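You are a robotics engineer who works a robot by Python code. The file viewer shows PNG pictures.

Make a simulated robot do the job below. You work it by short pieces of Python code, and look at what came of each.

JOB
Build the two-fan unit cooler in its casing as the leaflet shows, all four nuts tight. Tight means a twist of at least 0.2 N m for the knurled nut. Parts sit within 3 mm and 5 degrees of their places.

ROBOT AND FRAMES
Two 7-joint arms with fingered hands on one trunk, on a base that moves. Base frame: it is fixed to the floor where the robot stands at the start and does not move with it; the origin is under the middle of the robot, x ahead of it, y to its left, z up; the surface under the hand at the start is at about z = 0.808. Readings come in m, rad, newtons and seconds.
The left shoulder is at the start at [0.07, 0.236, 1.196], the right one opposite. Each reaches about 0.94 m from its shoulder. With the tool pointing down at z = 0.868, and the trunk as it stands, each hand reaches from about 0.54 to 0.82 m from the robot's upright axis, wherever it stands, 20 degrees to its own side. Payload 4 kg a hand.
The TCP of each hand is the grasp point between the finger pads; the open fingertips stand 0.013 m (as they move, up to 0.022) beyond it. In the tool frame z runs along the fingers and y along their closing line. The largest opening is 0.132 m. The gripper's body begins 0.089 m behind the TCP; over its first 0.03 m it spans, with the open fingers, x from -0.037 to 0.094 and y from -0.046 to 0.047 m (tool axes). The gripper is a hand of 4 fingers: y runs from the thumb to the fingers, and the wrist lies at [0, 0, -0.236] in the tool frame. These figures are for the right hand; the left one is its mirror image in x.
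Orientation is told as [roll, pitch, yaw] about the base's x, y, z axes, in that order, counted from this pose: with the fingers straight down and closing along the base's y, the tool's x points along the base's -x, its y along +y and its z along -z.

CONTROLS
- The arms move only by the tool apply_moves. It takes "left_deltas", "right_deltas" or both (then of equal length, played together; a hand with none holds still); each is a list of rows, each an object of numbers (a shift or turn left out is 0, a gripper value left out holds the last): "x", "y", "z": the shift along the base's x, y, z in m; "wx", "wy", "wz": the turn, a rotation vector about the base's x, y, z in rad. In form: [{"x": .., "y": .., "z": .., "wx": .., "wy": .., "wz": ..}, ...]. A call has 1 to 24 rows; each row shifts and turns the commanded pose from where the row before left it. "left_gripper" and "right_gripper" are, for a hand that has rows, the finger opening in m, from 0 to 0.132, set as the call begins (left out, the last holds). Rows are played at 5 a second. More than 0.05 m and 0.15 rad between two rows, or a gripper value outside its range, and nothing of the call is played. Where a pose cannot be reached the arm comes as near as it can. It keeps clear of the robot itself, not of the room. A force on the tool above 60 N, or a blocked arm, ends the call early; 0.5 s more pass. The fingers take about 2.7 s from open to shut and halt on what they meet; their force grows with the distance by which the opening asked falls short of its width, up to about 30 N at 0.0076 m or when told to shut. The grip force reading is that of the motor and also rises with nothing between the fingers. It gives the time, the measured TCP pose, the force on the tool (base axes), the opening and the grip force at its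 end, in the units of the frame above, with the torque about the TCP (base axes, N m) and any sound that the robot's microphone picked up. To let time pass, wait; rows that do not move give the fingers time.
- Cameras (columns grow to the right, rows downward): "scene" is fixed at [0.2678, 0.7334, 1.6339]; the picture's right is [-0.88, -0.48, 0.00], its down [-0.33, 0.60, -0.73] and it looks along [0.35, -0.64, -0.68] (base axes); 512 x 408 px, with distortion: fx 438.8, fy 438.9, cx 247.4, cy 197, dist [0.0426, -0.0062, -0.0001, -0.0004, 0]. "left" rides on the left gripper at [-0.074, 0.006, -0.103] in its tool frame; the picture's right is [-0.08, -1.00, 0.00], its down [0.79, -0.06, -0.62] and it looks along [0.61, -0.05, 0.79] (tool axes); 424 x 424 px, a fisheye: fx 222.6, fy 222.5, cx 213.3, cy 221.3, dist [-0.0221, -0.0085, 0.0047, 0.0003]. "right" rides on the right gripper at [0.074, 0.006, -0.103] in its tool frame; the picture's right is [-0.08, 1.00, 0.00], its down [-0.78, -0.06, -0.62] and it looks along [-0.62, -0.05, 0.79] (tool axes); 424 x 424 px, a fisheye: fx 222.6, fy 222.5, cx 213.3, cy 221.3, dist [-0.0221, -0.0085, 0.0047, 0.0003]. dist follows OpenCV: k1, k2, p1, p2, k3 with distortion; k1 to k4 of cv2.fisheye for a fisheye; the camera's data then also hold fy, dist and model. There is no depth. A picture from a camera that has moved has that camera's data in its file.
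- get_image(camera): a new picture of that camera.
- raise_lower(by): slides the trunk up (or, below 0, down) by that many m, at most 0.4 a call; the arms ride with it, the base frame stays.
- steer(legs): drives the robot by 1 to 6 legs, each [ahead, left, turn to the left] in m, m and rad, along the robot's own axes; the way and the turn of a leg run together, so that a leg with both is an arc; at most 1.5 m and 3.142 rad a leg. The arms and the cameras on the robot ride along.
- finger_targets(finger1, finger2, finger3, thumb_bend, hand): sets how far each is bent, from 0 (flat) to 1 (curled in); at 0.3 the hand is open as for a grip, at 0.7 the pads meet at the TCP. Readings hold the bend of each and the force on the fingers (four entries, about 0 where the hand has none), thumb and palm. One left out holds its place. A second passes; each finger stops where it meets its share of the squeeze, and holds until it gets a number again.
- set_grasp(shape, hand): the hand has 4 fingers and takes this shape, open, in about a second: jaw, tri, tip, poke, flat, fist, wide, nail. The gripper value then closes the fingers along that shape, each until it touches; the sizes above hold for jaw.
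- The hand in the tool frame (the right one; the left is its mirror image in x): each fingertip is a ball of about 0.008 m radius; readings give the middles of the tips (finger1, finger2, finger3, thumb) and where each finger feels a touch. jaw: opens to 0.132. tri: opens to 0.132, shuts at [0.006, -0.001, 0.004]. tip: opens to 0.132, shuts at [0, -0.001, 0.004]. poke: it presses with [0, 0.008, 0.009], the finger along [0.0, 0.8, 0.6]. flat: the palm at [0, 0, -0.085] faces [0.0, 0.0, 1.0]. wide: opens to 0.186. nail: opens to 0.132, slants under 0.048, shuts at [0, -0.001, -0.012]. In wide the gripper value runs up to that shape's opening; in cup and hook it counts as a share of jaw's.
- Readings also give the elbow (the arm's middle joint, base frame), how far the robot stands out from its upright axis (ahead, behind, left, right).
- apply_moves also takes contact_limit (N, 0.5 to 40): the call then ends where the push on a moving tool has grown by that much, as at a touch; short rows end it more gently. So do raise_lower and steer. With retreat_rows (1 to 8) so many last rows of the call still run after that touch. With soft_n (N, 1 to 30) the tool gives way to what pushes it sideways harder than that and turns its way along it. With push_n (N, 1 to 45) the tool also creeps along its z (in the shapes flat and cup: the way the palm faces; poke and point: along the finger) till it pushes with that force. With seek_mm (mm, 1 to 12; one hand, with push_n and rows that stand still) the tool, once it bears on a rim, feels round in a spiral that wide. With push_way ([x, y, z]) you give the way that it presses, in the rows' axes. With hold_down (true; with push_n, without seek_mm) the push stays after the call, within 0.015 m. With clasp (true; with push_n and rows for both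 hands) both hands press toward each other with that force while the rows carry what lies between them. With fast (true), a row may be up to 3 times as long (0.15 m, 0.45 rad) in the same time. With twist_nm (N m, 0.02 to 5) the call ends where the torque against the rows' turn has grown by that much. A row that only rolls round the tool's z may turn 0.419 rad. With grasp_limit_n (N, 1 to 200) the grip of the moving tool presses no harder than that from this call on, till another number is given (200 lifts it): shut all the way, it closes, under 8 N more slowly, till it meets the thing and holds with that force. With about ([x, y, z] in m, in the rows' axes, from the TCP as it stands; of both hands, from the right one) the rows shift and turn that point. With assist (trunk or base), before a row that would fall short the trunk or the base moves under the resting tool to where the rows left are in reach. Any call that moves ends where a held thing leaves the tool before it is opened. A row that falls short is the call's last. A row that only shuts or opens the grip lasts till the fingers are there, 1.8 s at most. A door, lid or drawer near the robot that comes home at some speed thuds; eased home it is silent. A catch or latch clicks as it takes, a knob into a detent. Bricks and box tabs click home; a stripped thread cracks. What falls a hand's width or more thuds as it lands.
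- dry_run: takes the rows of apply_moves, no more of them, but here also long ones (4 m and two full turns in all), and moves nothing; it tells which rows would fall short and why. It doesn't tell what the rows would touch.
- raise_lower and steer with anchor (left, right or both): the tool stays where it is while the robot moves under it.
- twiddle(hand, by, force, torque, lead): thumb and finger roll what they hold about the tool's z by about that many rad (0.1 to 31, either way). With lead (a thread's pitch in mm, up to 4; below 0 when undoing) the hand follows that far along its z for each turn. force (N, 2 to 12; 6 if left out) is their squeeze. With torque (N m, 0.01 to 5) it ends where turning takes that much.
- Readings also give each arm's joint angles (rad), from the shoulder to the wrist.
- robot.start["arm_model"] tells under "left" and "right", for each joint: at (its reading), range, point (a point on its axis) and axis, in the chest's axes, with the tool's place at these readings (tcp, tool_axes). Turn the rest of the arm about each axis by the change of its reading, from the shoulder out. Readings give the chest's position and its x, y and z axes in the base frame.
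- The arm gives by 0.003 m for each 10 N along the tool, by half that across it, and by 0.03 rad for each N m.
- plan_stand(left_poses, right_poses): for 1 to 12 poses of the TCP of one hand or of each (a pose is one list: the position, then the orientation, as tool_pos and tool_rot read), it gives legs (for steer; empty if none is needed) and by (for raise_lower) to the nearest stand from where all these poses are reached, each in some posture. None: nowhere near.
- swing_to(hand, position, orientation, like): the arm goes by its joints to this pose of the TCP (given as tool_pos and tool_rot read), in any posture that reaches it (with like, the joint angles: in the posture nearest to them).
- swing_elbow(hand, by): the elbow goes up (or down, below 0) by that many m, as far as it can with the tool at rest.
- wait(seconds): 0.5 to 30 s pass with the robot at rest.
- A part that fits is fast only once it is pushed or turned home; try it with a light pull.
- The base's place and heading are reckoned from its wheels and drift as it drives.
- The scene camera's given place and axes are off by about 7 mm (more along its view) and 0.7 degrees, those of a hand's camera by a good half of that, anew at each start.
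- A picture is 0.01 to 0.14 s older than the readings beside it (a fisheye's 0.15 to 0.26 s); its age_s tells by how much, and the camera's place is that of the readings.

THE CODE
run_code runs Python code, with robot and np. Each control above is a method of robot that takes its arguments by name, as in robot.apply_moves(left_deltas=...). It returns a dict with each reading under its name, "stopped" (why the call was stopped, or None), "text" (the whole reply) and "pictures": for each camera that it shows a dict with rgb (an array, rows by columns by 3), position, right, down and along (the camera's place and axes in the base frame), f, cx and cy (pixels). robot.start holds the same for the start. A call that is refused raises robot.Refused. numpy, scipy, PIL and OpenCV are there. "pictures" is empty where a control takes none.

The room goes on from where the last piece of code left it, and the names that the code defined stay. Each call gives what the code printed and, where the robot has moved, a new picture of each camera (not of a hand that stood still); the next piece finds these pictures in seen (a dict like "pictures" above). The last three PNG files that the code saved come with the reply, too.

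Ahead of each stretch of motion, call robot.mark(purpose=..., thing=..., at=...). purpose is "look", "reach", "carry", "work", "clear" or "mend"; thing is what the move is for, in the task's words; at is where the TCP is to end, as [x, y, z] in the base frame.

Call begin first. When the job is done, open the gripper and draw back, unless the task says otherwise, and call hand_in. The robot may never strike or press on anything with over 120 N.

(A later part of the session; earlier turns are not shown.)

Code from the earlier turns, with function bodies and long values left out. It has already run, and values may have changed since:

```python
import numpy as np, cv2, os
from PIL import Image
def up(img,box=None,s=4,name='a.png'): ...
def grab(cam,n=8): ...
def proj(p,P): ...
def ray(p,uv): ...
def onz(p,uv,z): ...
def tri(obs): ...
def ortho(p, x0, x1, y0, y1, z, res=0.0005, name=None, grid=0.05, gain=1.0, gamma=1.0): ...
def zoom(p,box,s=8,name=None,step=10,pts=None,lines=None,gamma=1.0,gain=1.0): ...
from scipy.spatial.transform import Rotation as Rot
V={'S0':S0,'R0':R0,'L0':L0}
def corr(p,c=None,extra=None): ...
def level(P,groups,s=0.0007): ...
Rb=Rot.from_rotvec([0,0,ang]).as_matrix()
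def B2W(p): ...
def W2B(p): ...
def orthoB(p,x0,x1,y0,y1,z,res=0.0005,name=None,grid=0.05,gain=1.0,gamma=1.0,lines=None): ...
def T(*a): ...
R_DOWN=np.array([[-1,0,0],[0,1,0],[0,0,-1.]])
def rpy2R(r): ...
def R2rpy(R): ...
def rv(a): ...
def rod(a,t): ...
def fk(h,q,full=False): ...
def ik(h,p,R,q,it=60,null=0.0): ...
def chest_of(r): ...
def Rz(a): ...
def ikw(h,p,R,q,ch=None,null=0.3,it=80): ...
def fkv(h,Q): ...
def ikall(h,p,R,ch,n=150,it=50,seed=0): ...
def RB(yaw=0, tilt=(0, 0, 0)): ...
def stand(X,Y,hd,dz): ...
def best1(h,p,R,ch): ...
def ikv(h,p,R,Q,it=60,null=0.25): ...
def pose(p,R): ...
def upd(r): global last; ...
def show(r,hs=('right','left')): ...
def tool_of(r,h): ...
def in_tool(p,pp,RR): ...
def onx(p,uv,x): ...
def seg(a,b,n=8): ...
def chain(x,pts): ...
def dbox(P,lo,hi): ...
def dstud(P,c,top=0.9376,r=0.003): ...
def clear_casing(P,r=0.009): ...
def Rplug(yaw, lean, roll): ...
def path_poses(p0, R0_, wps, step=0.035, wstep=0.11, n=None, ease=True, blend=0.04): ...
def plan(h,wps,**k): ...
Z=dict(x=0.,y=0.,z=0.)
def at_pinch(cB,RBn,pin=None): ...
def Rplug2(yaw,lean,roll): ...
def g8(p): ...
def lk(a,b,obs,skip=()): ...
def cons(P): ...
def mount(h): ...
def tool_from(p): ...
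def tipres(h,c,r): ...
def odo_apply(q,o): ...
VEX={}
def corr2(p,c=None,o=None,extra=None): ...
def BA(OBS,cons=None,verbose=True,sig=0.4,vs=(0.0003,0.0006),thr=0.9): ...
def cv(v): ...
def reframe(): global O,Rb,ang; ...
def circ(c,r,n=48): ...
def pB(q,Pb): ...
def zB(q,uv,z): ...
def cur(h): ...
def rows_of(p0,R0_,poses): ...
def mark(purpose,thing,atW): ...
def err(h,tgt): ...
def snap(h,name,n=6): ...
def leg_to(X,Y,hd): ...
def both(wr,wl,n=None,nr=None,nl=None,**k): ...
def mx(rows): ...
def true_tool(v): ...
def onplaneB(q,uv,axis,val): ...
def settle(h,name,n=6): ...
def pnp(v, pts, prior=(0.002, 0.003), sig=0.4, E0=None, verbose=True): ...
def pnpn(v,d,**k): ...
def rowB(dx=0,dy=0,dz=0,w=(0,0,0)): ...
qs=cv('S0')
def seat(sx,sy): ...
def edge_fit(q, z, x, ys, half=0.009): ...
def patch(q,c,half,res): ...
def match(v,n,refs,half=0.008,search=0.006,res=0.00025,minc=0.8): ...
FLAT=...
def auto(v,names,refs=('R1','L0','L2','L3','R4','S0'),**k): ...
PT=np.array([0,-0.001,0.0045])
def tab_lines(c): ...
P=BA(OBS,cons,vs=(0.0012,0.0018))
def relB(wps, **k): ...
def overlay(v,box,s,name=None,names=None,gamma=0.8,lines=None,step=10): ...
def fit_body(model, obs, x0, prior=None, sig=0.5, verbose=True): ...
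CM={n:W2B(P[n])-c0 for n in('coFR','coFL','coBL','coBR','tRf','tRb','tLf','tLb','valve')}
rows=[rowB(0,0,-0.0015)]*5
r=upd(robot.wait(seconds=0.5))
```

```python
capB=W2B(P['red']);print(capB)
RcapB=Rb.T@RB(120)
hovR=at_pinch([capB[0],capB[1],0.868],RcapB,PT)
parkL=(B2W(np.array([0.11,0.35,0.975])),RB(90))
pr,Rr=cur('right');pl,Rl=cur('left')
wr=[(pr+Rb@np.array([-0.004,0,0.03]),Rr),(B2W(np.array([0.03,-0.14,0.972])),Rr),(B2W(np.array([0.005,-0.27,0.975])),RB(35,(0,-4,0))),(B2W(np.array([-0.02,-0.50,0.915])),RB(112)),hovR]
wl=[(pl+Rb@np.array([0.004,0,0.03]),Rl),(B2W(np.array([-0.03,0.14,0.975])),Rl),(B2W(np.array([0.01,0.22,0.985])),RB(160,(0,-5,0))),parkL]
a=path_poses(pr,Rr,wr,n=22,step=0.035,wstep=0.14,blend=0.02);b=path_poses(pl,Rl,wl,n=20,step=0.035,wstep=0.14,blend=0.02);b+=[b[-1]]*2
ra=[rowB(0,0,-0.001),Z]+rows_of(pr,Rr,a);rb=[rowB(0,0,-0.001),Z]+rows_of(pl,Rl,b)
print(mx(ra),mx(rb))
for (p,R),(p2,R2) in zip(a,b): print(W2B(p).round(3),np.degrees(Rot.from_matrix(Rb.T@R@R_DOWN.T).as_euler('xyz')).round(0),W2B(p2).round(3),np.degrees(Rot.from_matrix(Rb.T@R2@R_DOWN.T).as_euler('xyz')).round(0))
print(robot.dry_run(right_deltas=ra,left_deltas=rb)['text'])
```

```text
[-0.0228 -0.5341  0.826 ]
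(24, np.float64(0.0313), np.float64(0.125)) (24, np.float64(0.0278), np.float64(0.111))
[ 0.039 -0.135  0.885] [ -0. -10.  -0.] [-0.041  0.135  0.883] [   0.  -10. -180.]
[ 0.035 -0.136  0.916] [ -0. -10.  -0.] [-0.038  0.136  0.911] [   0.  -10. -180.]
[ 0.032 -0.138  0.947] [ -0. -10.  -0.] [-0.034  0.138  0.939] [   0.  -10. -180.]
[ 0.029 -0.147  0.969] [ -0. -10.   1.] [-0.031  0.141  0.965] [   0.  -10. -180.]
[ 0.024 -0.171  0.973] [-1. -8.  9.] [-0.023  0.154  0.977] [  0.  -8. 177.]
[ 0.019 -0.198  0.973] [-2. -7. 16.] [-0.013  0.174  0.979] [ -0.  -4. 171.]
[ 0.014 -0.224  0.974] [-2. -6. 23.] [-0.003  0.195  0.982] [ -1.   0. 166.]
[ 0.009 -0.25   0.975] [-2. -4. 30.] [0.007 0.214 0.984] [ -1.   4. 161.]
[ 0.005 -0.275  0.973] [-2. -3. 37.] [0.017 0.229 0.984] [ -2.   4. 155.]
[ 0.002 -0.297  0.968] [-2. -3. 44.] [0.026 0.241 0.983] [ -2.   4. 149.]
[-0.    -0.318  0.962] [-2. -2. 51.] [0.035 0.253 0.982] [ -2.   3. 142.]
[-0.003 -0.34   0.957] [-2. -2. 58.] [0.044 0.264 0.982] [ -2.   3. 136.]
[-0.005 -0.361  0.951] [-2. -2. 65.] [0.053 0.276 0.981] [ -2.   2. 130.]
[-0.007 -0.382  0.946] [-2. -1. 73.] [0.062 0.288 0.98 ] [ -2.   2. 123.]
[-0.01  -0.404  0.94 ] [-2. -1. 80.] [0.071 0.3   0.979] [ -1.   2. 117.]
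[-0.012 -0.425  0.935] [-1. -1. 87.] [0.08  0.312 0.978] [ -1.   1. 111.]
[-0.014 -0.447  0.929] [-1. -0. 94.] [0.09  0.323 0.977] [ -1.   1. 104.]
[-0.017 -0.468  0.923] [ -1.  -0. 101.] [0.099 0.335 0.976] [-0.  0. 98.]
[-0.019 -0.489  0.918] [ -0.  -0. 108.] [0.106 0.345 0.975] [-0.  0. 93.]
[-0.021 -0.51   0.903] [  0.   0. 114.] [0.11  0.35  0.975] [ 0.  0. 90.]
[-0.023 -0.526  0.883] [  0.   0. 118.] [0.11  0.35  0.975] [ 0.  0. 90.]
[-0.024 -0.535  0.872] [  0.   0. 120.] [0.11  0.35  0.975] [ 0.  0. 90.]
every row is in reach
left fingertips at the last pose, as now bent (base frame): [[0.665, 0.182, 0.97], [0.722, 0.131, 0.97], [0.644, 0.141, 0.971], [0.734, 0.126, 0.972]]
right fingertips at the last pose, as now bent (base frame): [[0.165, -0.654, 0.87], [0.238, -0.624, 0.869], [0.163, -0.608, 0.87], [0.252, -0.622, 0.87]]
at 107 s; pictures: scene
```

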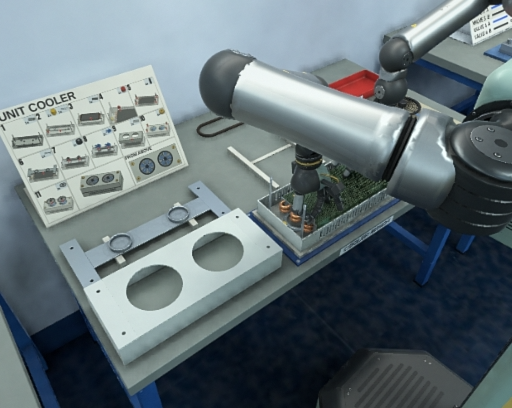

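```python
mark('clear','coil',B2W(np.array([0.039,-0.135,0.885])))
r=upd(robot.apply_moves(right_deltas=[rowB(0,0,-0.001),Z,Z,Z],left_deltas=[rowB(0,0,-0.001),Z,Z,Z],right_gripper=0.02,left_gripper=0.02));show(r)
snap('right','R29');snap('left','L12')
for v,vv in(('R29','R27'),('L12','L10')): VEX[v]=VEX[vv].copy()
overlay('R29',(0,0,300,260),5,'a.png')
overlay('L12',(130,110,410,340),5,'b.png')
```

```text
t 108.2 stopped: None
  right B [ 0.0391 -0.1352  0.8673] rpyB [ 0.14 -9.87  0.04] F [-0.4, -1.3, 1.3] T [0.01, 0.02, -0.03] open 0.024 gf 0.0
     q [1.686, 0.686, -2.084, 2.07, -1.112, -0.3, 1.433] bend [0.12, 0.65, 0.11, 0.63] ff [0.0, 1.5, 0.0, 0.1, 0.1, 0.0]
  left B [-0.0448  0.1353  0.8668] rpyB [  -0.14  -10.22 -179.91] F [-0.8, 1.6, 2.1] T [-0.05, 0.03, -0.01] open 0.0235 gf 0.0
     q [1.695, 0.34, -2.079, 1.881, -1.126, 0.147, 1.396] bend [0.11, 0.65, 0.13, 0.63] ff [0.0, 2.6, 0.0, 0.0, 0.0, 0.0]
  | left_mean force: [1.05, 0.51, 1.95] | left_touch: [-, [0.0051, 0.015, 0.0131], -, -] | right_mean force: [0.29, -0.25, 1.91] | right_touch: [-, [0.0048, 0.0153, 0.0127], -, -] | left joints allow a turn about the tool's z of: [4.538, -1.571] | right joints allow a turn about the tool's z of: [1.571, -4.538]
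at 108 s; pictures: scene, right, left, a.png, b.png
```

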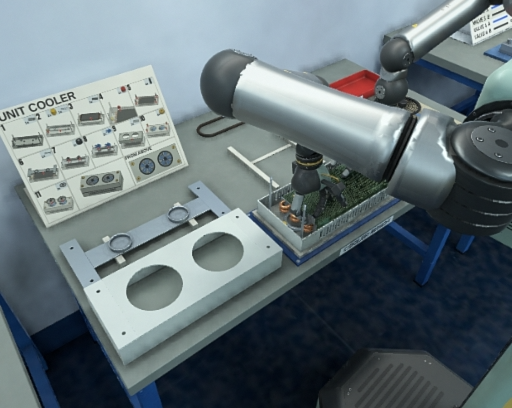

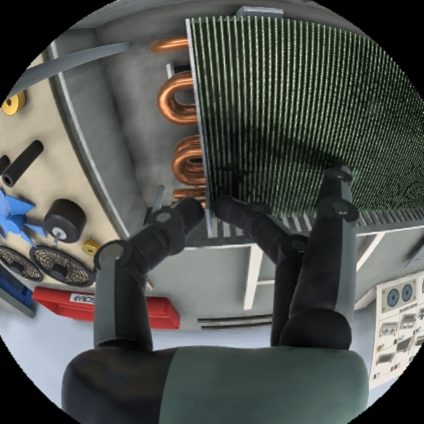

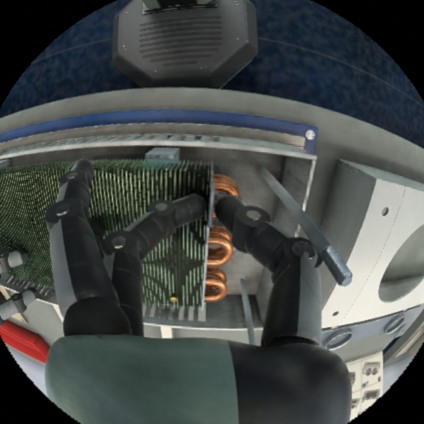

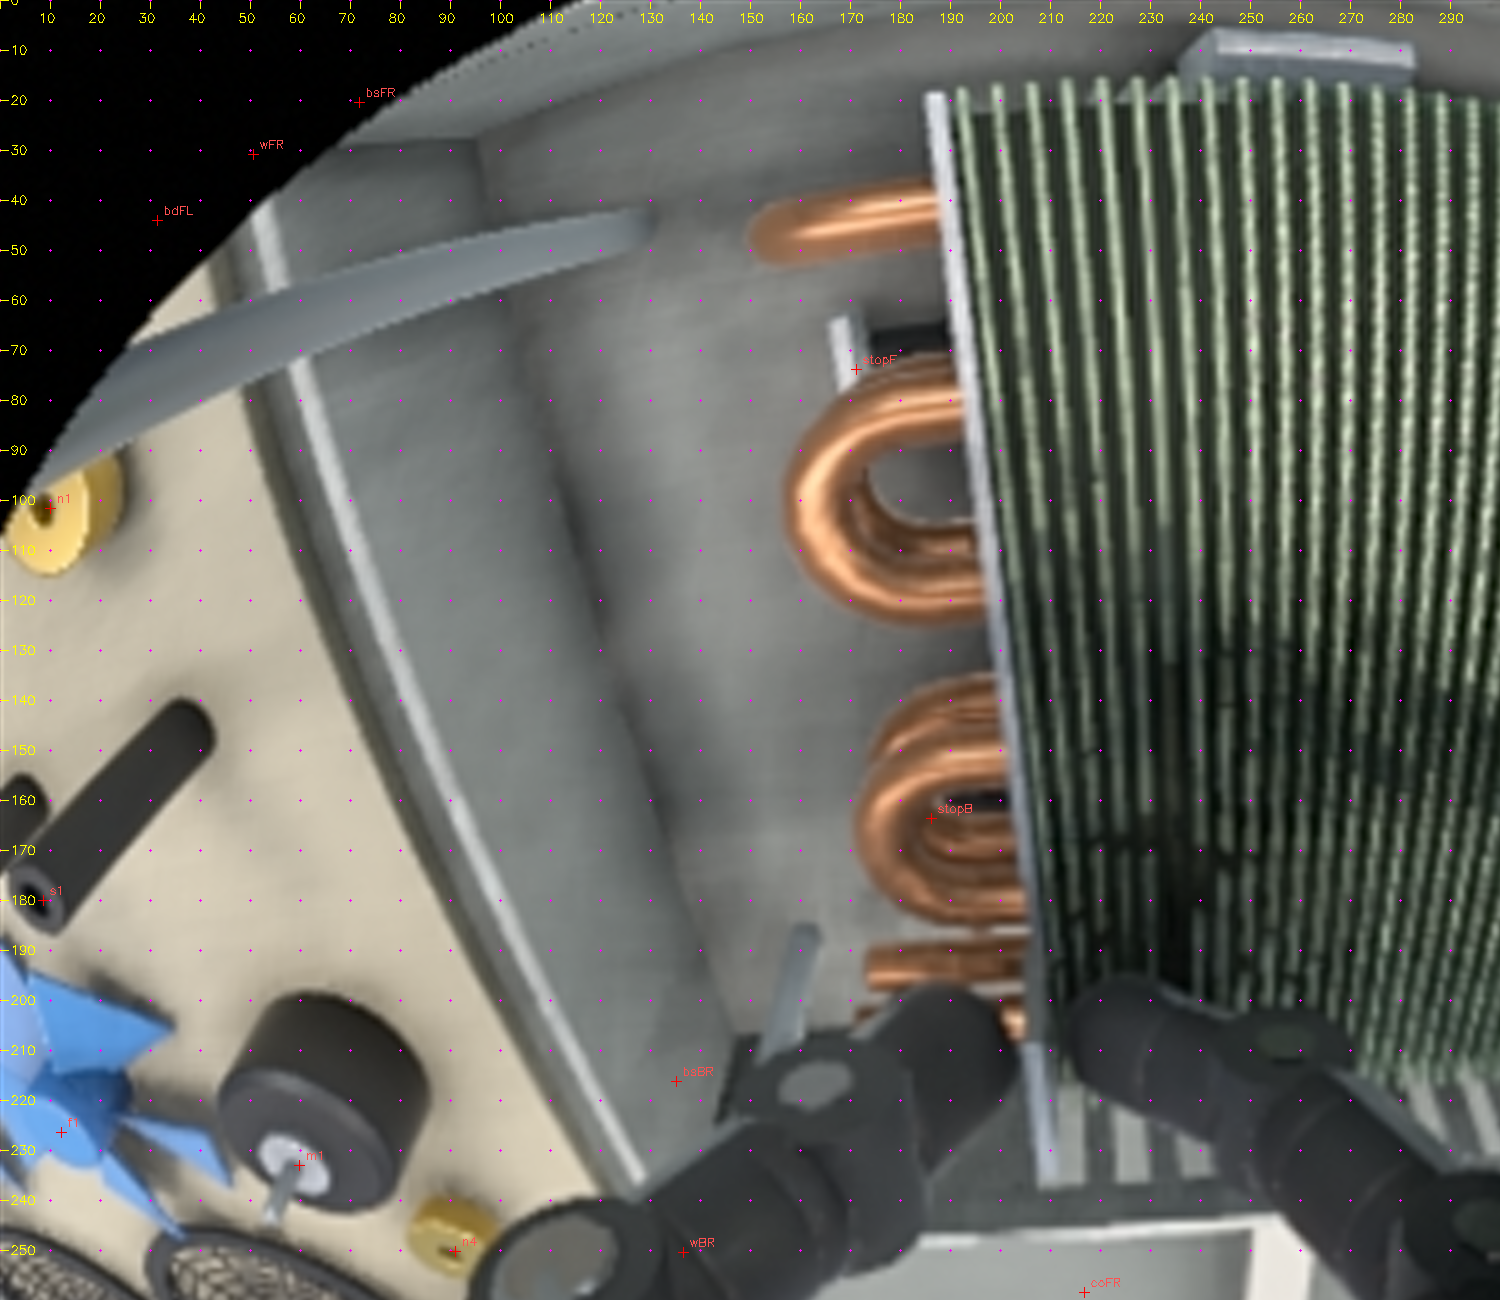

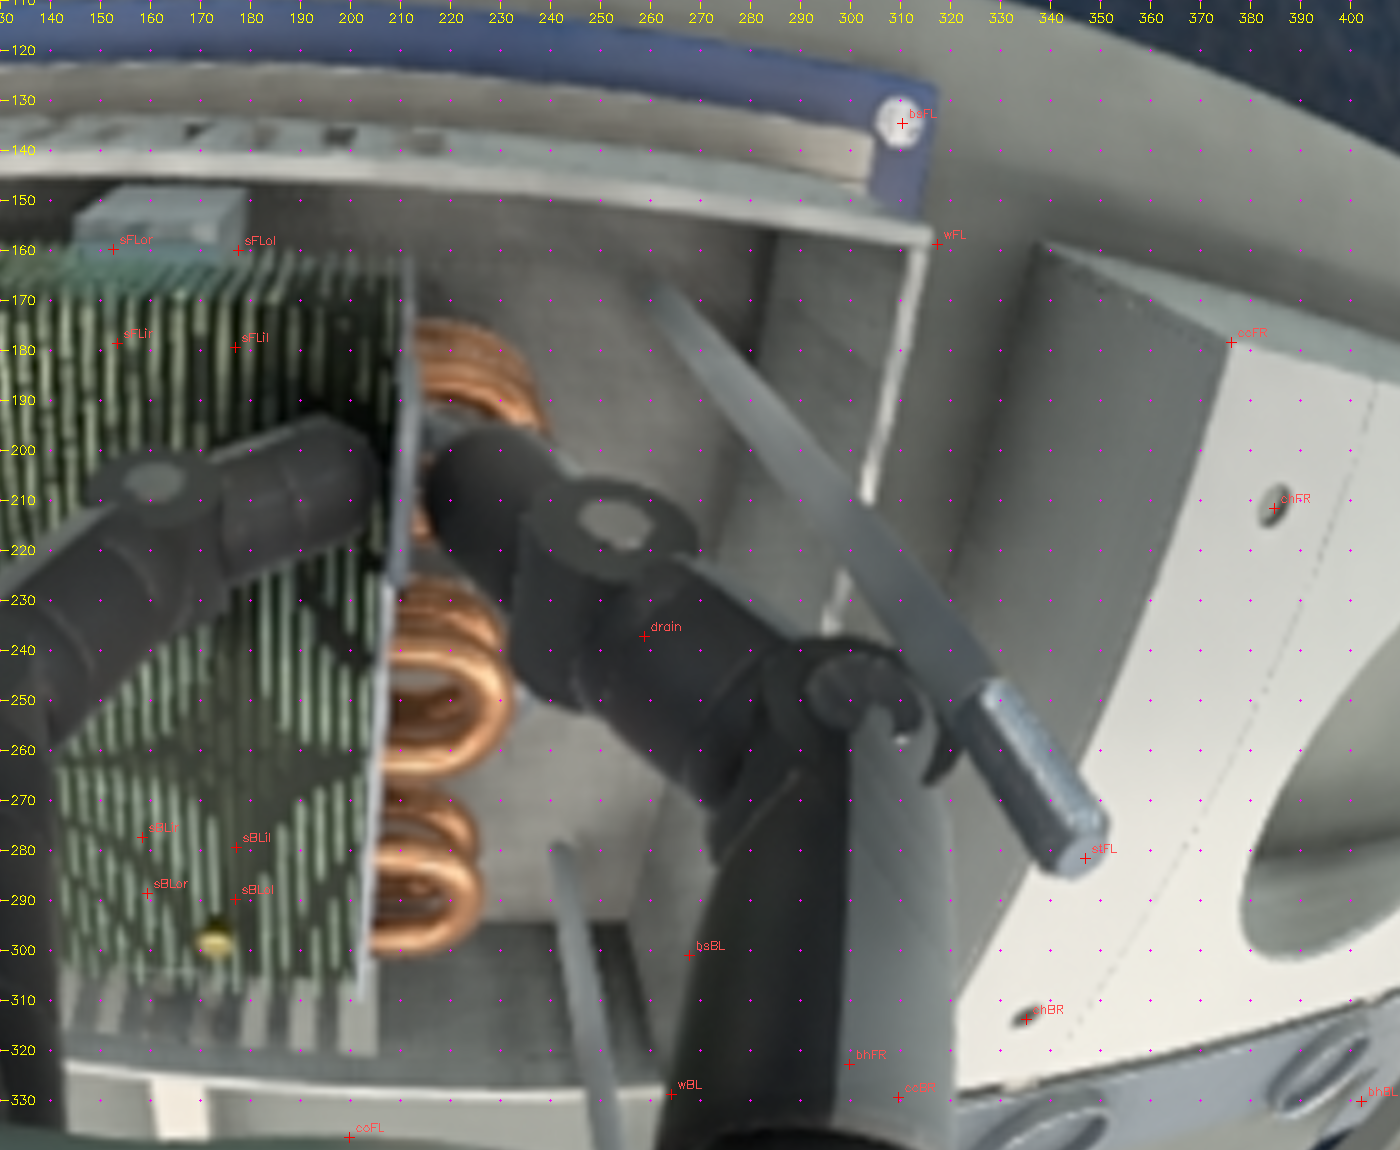

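```python
pnpn('R29',dict(n1=(8.8,102),s1=(6.7,180),m1=(58.6,233),n4=(89.8,250.3),stopF=(168.7,72.3)))
pnpn('L12',dict(bsFL=(309.7,134.2),wFL=(316.3,157.3),ccFR=(376.6,178),chFR=(384.8,211.1),stFL=(345.7,281),chBR=(335.2,313.4)))
xc=fit_body(CM,[('R29','coFR',(186.8,18.3)),('R29','tRf',(206.5,208.7)),('R29','tRb',(209.5,237)),('L12','coBL',(202.3,309)),('L12','valve',(173,298.7)),('L12','tLb',(208.9,226.7))],[0,0,0.85,0,0,0])
valveB=xc[:3]+rv(xc[3:])@CM['valve'];print('valve',valveB)
pr,Rr=cur('right');pl,Rl=cur('left')
wr=[(pr+Rb@np.array([-0.003,0,0.03]),Rr),(B2W(np.array([0.03,-0.14,0.972])),Rr),(B2W(np.array([0.005,-0.27,0.975])),RB(35,(0,-4,0))),(B2W(np.array([-0.02,-0.50,0.915])),RB(112)),hovR]
wl=[(pl+Rb@np.array([0.004,0,0.03]),Rl),(B2W(np.array([-0.03,0.14,0.975])),Rl),(B2W(np.array([0.01,0.22,0.985])),RB(160,(0,5,0))),parkL]
a=path_poses(pr,Rr,wr,n=22,step=0.035,wstep=0.14,blend=0.02);b=path_poses(pl,Rl,wl,n=20,step=0.035,wstep=0.14,blend=0.02);b+=[b[-1]]*2
ra=rows_of(pr,Rr,a);rb=rows_of(pl,Rl,b);print(mx(ra),mx(rb))
if abs(xc[0])<0.002 and abs(xc[1])<0.002:
    mark('reach','red cap',hovR[0])
    r=upd(robot.apply_moves(right_deltas=ra,left_deltas=rb,right_gripper=0.034,left_gripper=0.034));show(r)
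    settle('right','R30');snap('left','L13');snap('scene','S6')
    for v in('R30','L13'): VEX[v]=np.zeros(6)
    overlay('R30',(0,0,424,424),3.5,'a.png',step=20);overlay('L13',(0,0,424,424),3.5,'b.png',step=20)
```

```text
R29 pnp [ 2.   1.2 -0.4  1.2  0.4 -3.9] sd [0.5 0.4 0.6 2.8 2.4 1.8] res [[-0.5, -0.3], [0.3, -0.0], [-0.1, -0.1], [0.0, -0.1], [0.1, 0.4]]
L12 pnp [-0.2 -0.1 -0.2  0.7  3.   0.1] sd [0.4 0.2 0.3 1.7 1.9 1.9] res [[0.3, -0.4], [0.4, 0.4], [-0.5, -0.4], [-0.0, -0.1], [-0.1, 0.1], [-0.2, 0.1]]
pos [-0.0009  0.0005  0.8499] deg [-0.55 -2.16 -0.16] sd mm [0.4 0.2 0.6] deg [0.22 0.43 0.16] 
 res [[-0.3, 0.1], [0.1, 0.4], [-0.2, -0.6], [-0.7, -0.0], [0.3, 0.4], [1.2, -0.2]]
valve [0.0447 0.1108 0.8575]
(22, np.float64(0.0312), np.float64(0.125)) (22, np.float64(0.0268), np.float64(0.107))
t 113.8 stopped: None
  right B [-0.0208 -0.5359  0.8707] rpyB [ -0.24  -0.04 120.05] F [-0.2, -0.1, -0.3] T [0.0, 0.0, 0.0] open 0.0346 gf 0.1
     q [1.888, 1.604, -2.187, 1.698, -1.267, -0.045, -1.901] bend [0.01, 0.59, 0.0, 0.6] ff [0.0, 0.0, 0.0, 0.1, 0.1, 0.0]
  left B [0.1113 0.352  0.9745] rpyB [ 0.08 -0.21 90.09] F [0.1, 0.1, 0.5] T [0.02, 0.02, -0.01] open 0.0335 gf 0.1
     q [1.965, 0.637, -2.222, 1.536, -1.173, 0.325, -0.813] bend [0.03, 0.6, 0.02, 0.6] ff [0.0, 0.1, 0.0, 0.0, 0.0, 0.0]
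  | left joints allow a turn about the tool's z of: [2.269, -3.84] | right joints allow a turn about the tool's z of: [4.887, -1.047]
at 114 s; pictures: scene, right, left, a.png, b.png
```

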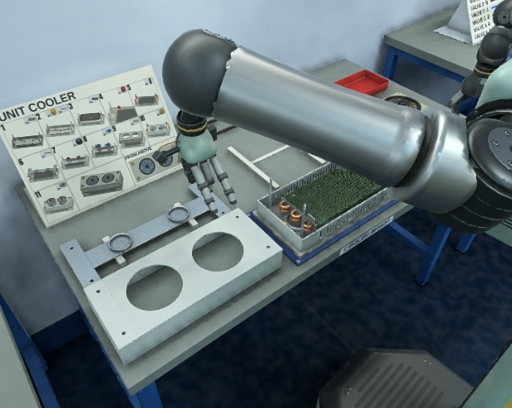

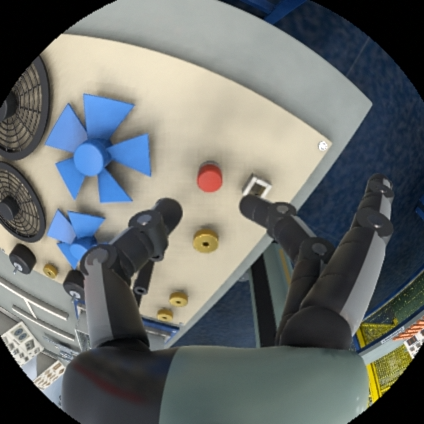

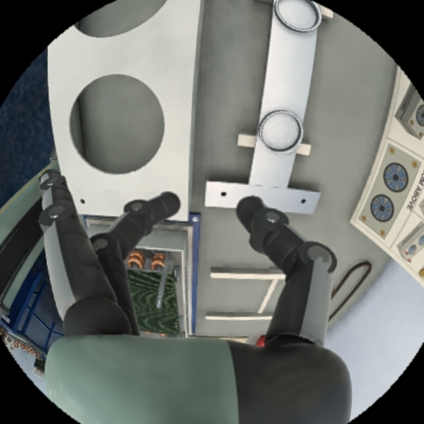

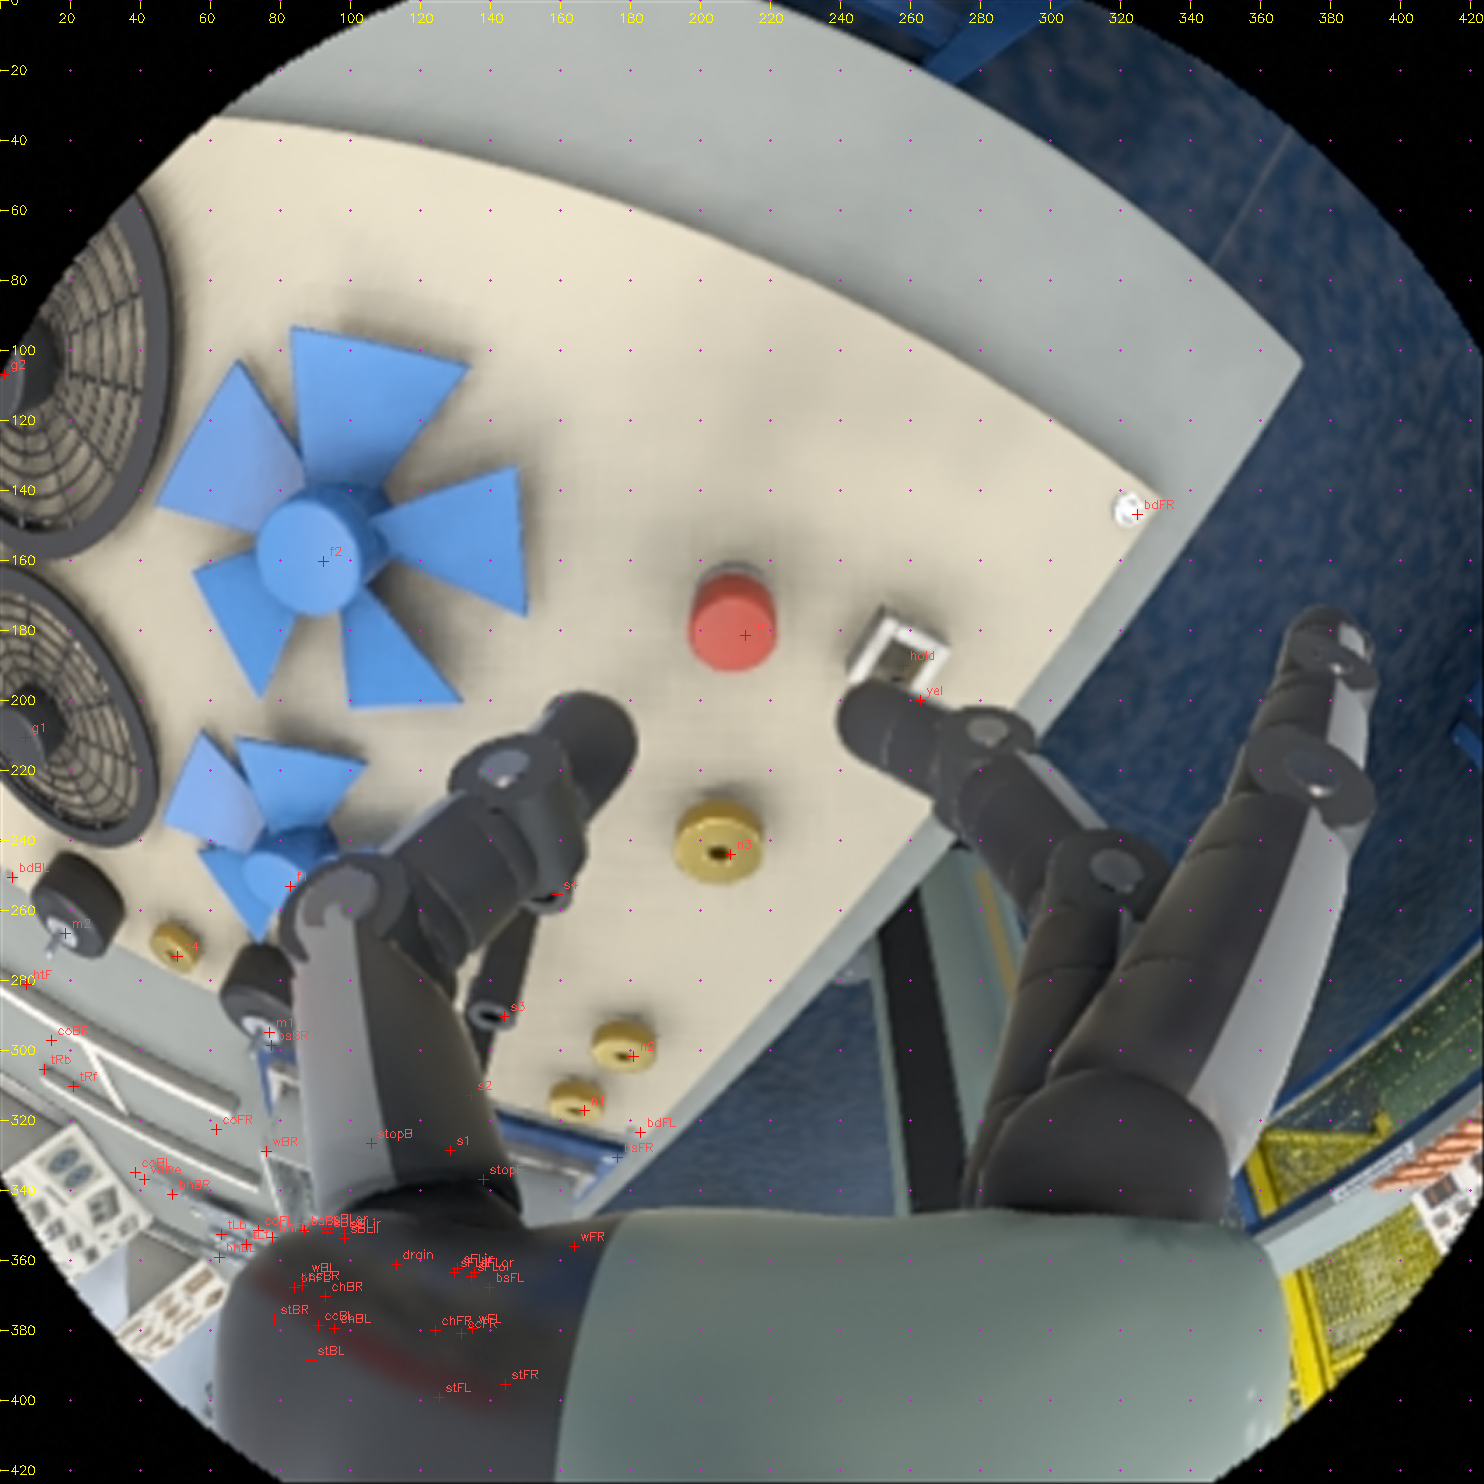

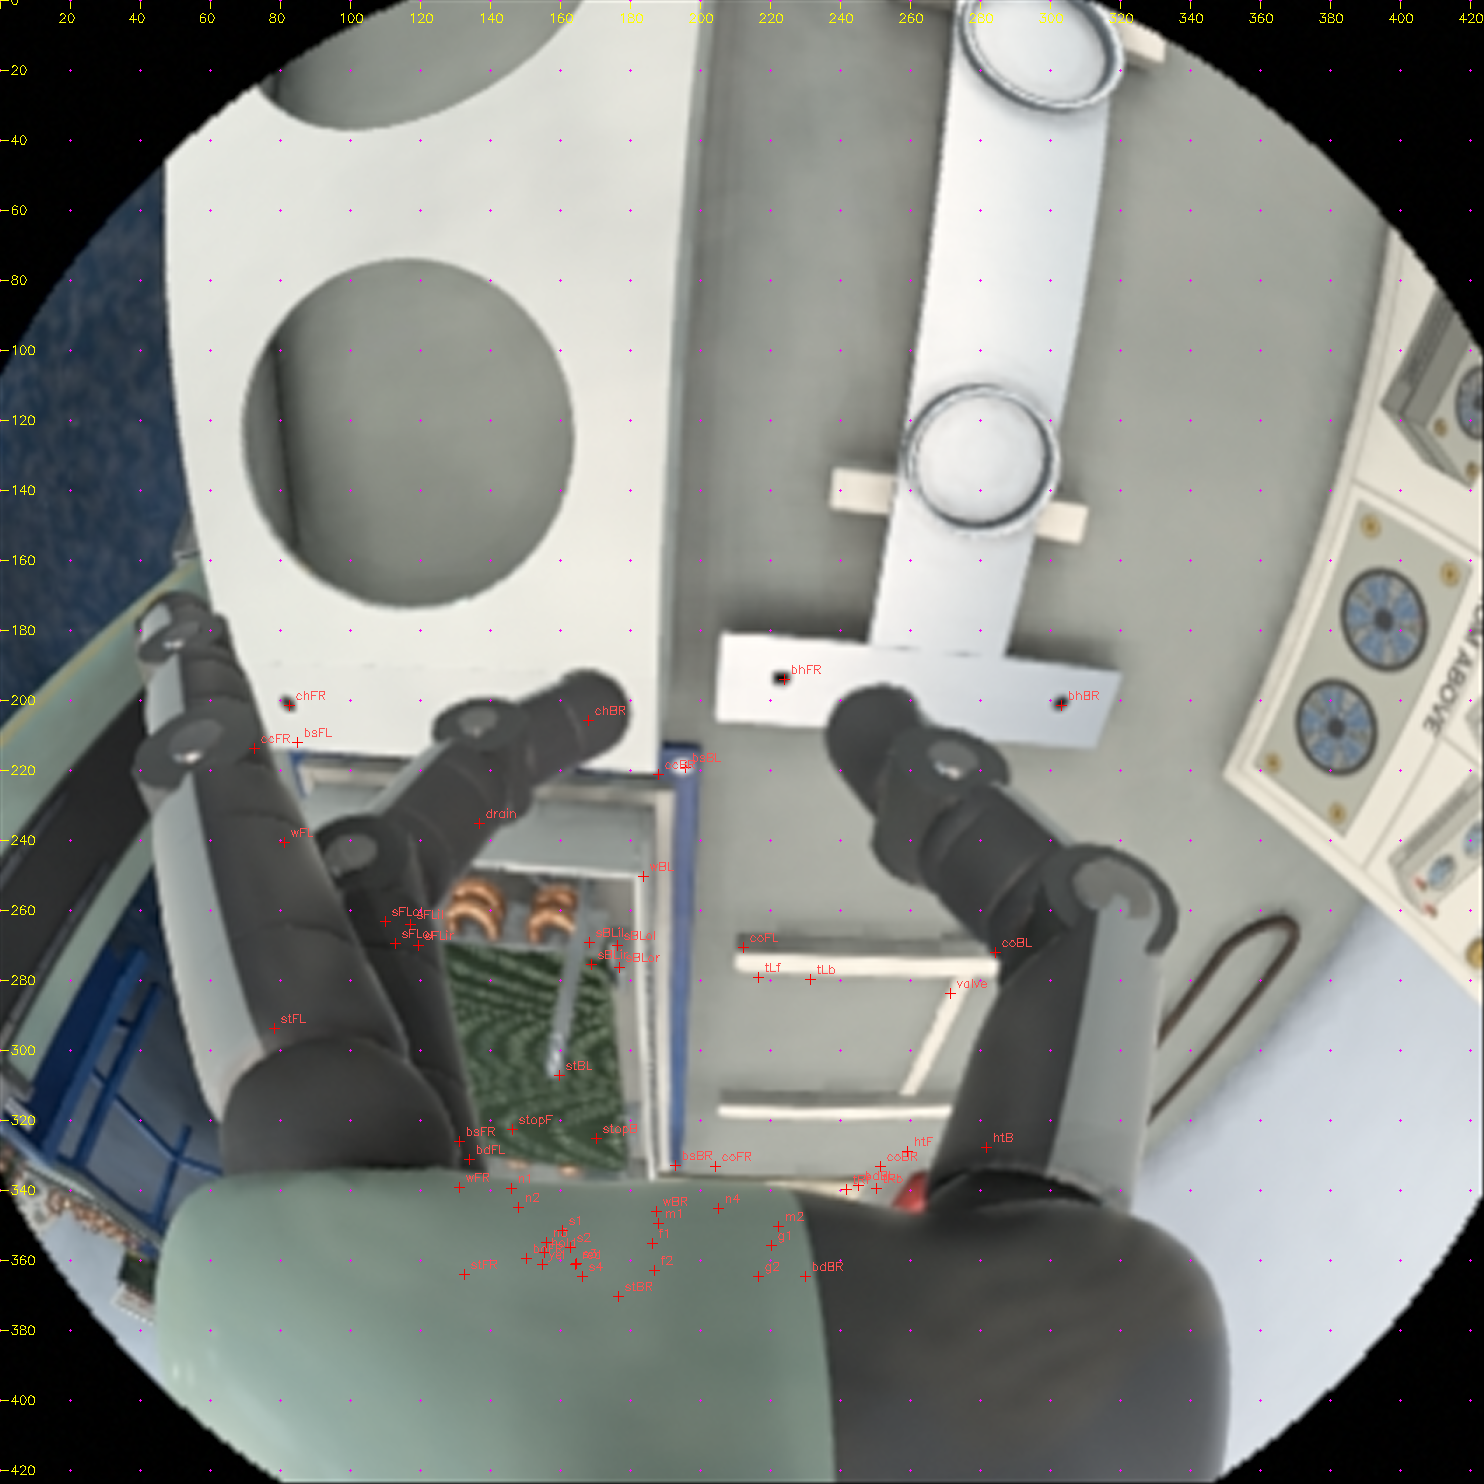

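```python
o=auto('L13',FLAT);print(o)
o.update(dict(chFR=(82.3,201.2),bhFR=(223.2,193.8),bhBR=(302.6,201),ccBR=(187.6,220.7),stBL=(158.6,305.3),bsBL=(195.3,218.8)))
pnpn('L13',o)
def box_lines(c,z,hx=0.065,hy=0.1365):
    C=[[c[0]+a*hx,c[1]+b*hy,z] for a,b in((1,1),(1,-1),(-1,-1),(-1,1),(1,1))];return [seg(C[i],C[i+1],30) for i in range(4)]
q=cv('L13')
a=zoom(V['L13'],(115,235,195,340),10,step=10,gamma=0.8)
b=zoom(V['L13'],(115,235,195,340),10,step=10,gamma=0.8,lines=[pB(q,l) for l in box_lines((0,0),0.851)+box_lines((0,0),0.8605,0.0845,0.2)])
Image.fromarray(np.hstack([a,b])).save('a.png')
a=zoom(V['S6'],(250,150,400,250),6,step=0,gamma=0.8)
b=zoom(V['S6'],(250,150,400,250),6,step=0,gamma=0.8,lines=[pB(qs,l) for l in box_lines((0,0),0.851)+box_lines((0,0),0.8605,0.0845,0.2)])
Image.fromarray(np.hstack([a,b])).save('b.png')
o=auto('R30',FLAT);print(o)
zoom(V['R30'],(180,150,280,260),12,'c.png',step=5)
```

```text
{'bsBL': (np.float64(194.7807569453296), np.float64(219.03959735531296)), 'bdBL': (np.float64(244.61786463938896), np.float64(338.96031693246994)), 'bhFR': (np.float64(222.95673500664637), np.float64(193.5455091777352)), 'bhBR': (np.float64(302.91822320973245), np.float64(200.7560396807827)), 'chFR': (np.float64(82.19026032565588), np.float64(200.82470125164215))}
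L13 pnp [ 0.8 -0.7  1.2  1.7  0.3  1. ] sd [0.8 0.7 0.8 2.1 2.3 1.7] res [[-0.2, 0.0], [0.2, -0.4], [0.0, -0.1], [-0.2, 0.1], [0.2, -0.4], [-0.2, -0.1], [0.3, 1.0]]
{'bsFR': (np.float64(174.01167431107336), np.float64(331.1840369629408)), 'n1': (np.float64(164.5464149717878), np.float64(317.5360205387993)), 'n3': (np.float64(205.40595383397405), np.float64(243.75524216173253)), 'n4': (np.float64(49.118659909040645), np.float64(273.3038530354591))}
at 114 s; pictures: a.png, b.png, c.png
```

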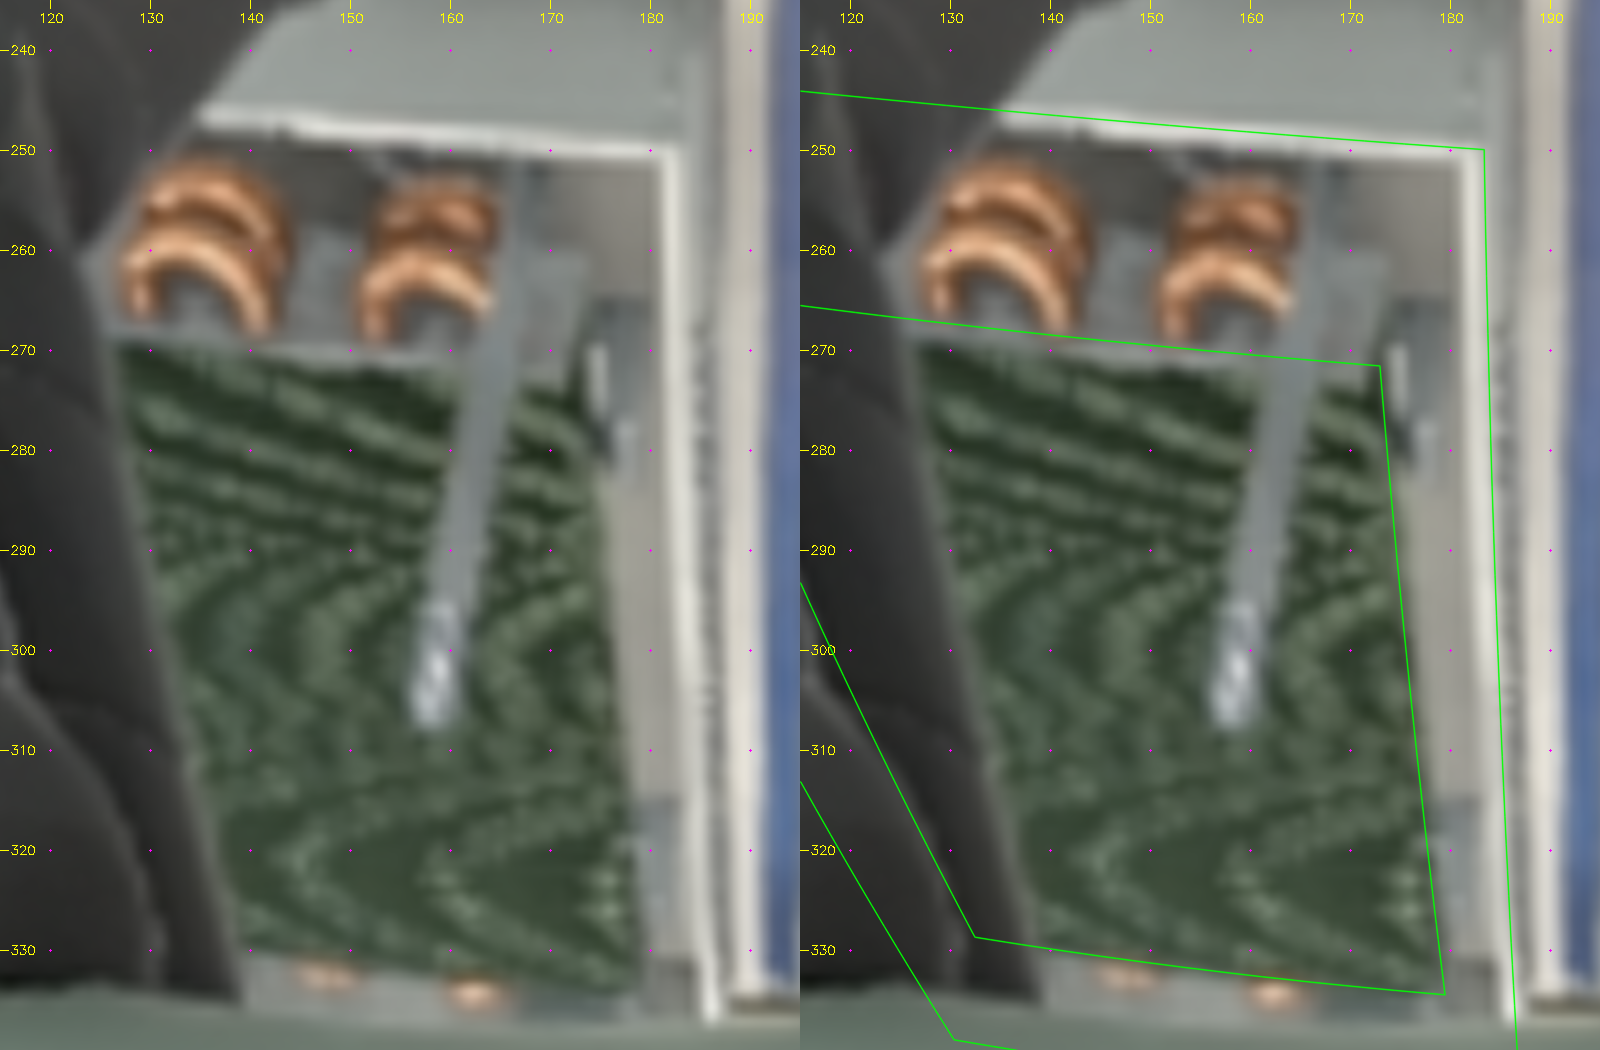

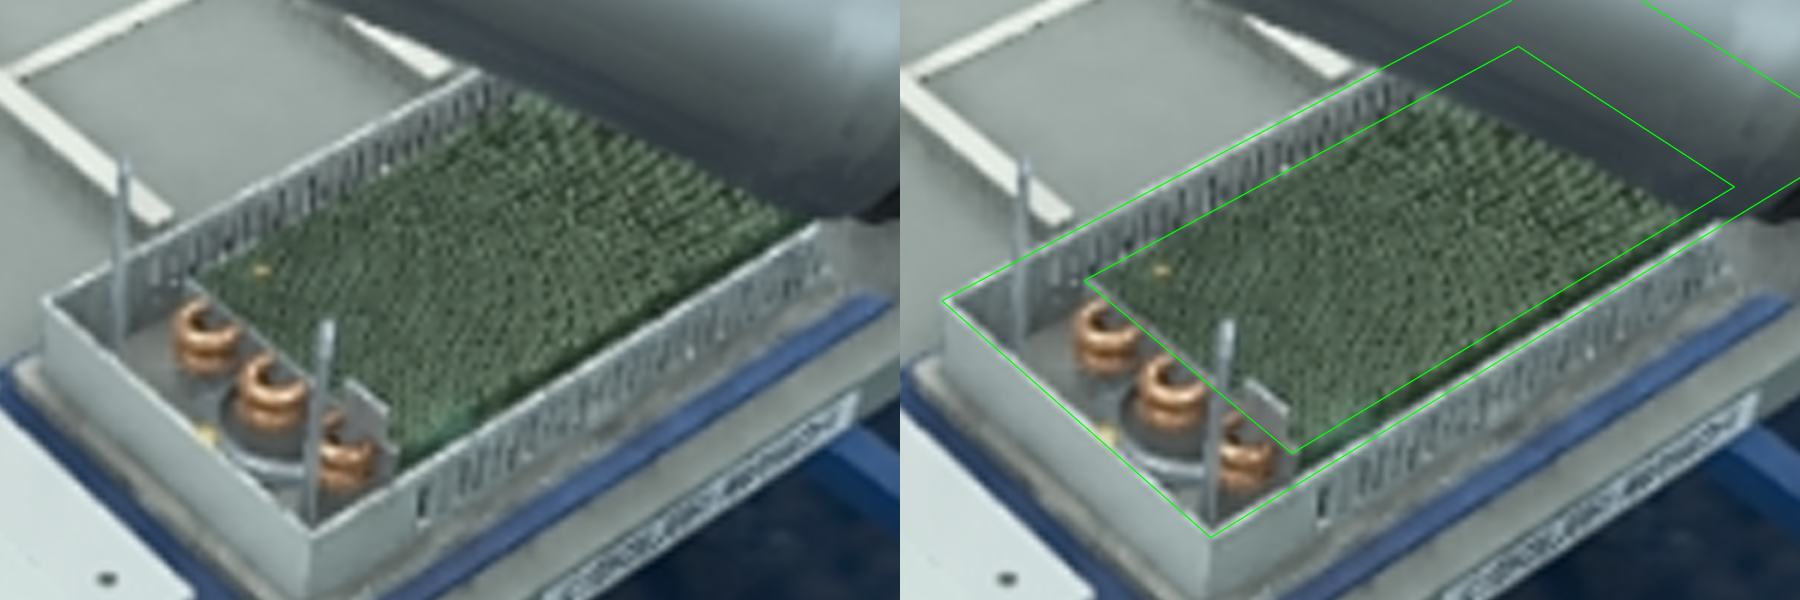

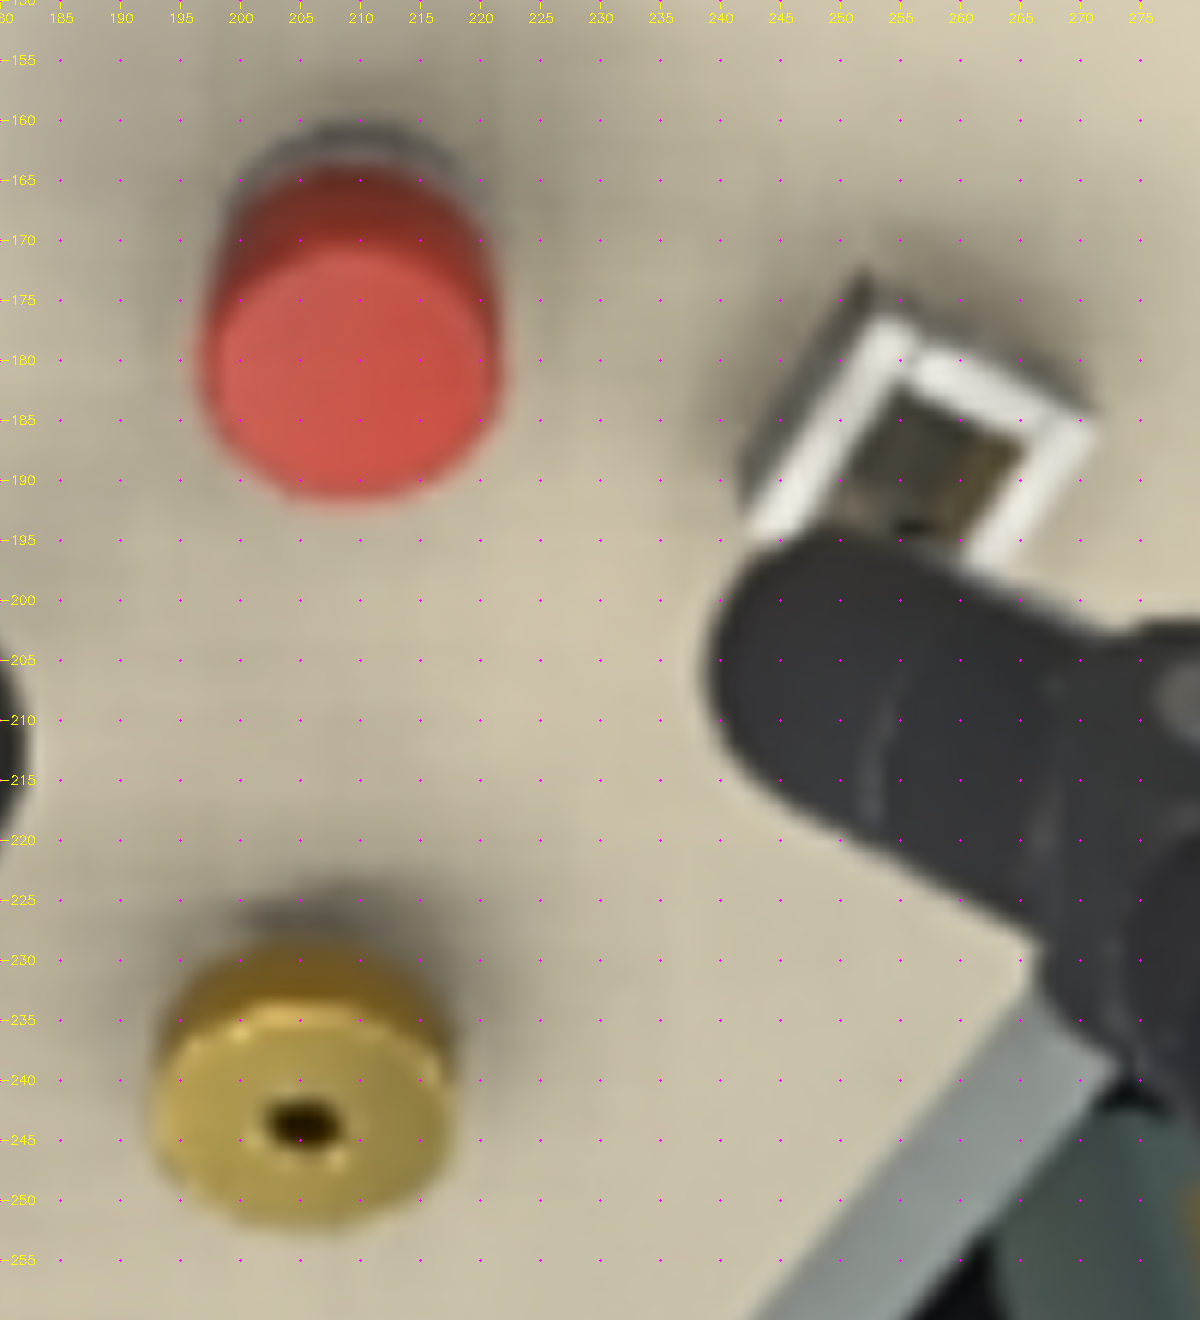

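```python
o.update(dict(red=(209.1,181.2),bdFR=(322.3,145.5),f2=(88.1,158.8),n2=(178.2,301.6),s3=(140.4,290.1),m2=(17.5,267)))
p,R=pnpn('R30',o);print(W2B(p+R@PT),np.degrees(Rot.from_matrix(Rb.T@R@R_DOWN.T).as_euler('xyz')).round(2))
q=cv('R30')
c=zB(q,(209.1,181.2),0.826);print(c)
c=np.ravel(c)
ls=[pB(q,circ([c[0],c[1],z],r)) for z,r in((0.826,0.009),(0.814,0.009),(0.808,0.009))]
n=W2B(P['n3']);ls+=[pB(q,circ([n[0],n[1],z],r)) for z,r in((0.820,0.011),(0.808,0.011),(0.820,0.003))]
zoom(V['R30'],(180,150,240,260),12,'c.png',step=5,lines=ls)
```

```text
R30 pnp [-3.   1.3 -0.6 -1.9  0.9  0.2] sd [0.5 0.4 0.4 1.9 2.  1.2] res [[0.4, -0.3], [0.2, -0.0], [0.1, 0.1], [-0.5, -0.2], [-0.4, -0.4], [0.1, 0.0], [0.3, 1.0], [0.1, 0.2], [0.3, 0.1], [-0.6, -0.5]]
[-0.0232 -0.5357  0.8655] [ -0.18   0.06 120.05]
[[-0.0232 -0.5339  0.826 ]]
at 114 s; pictures: c.png
```

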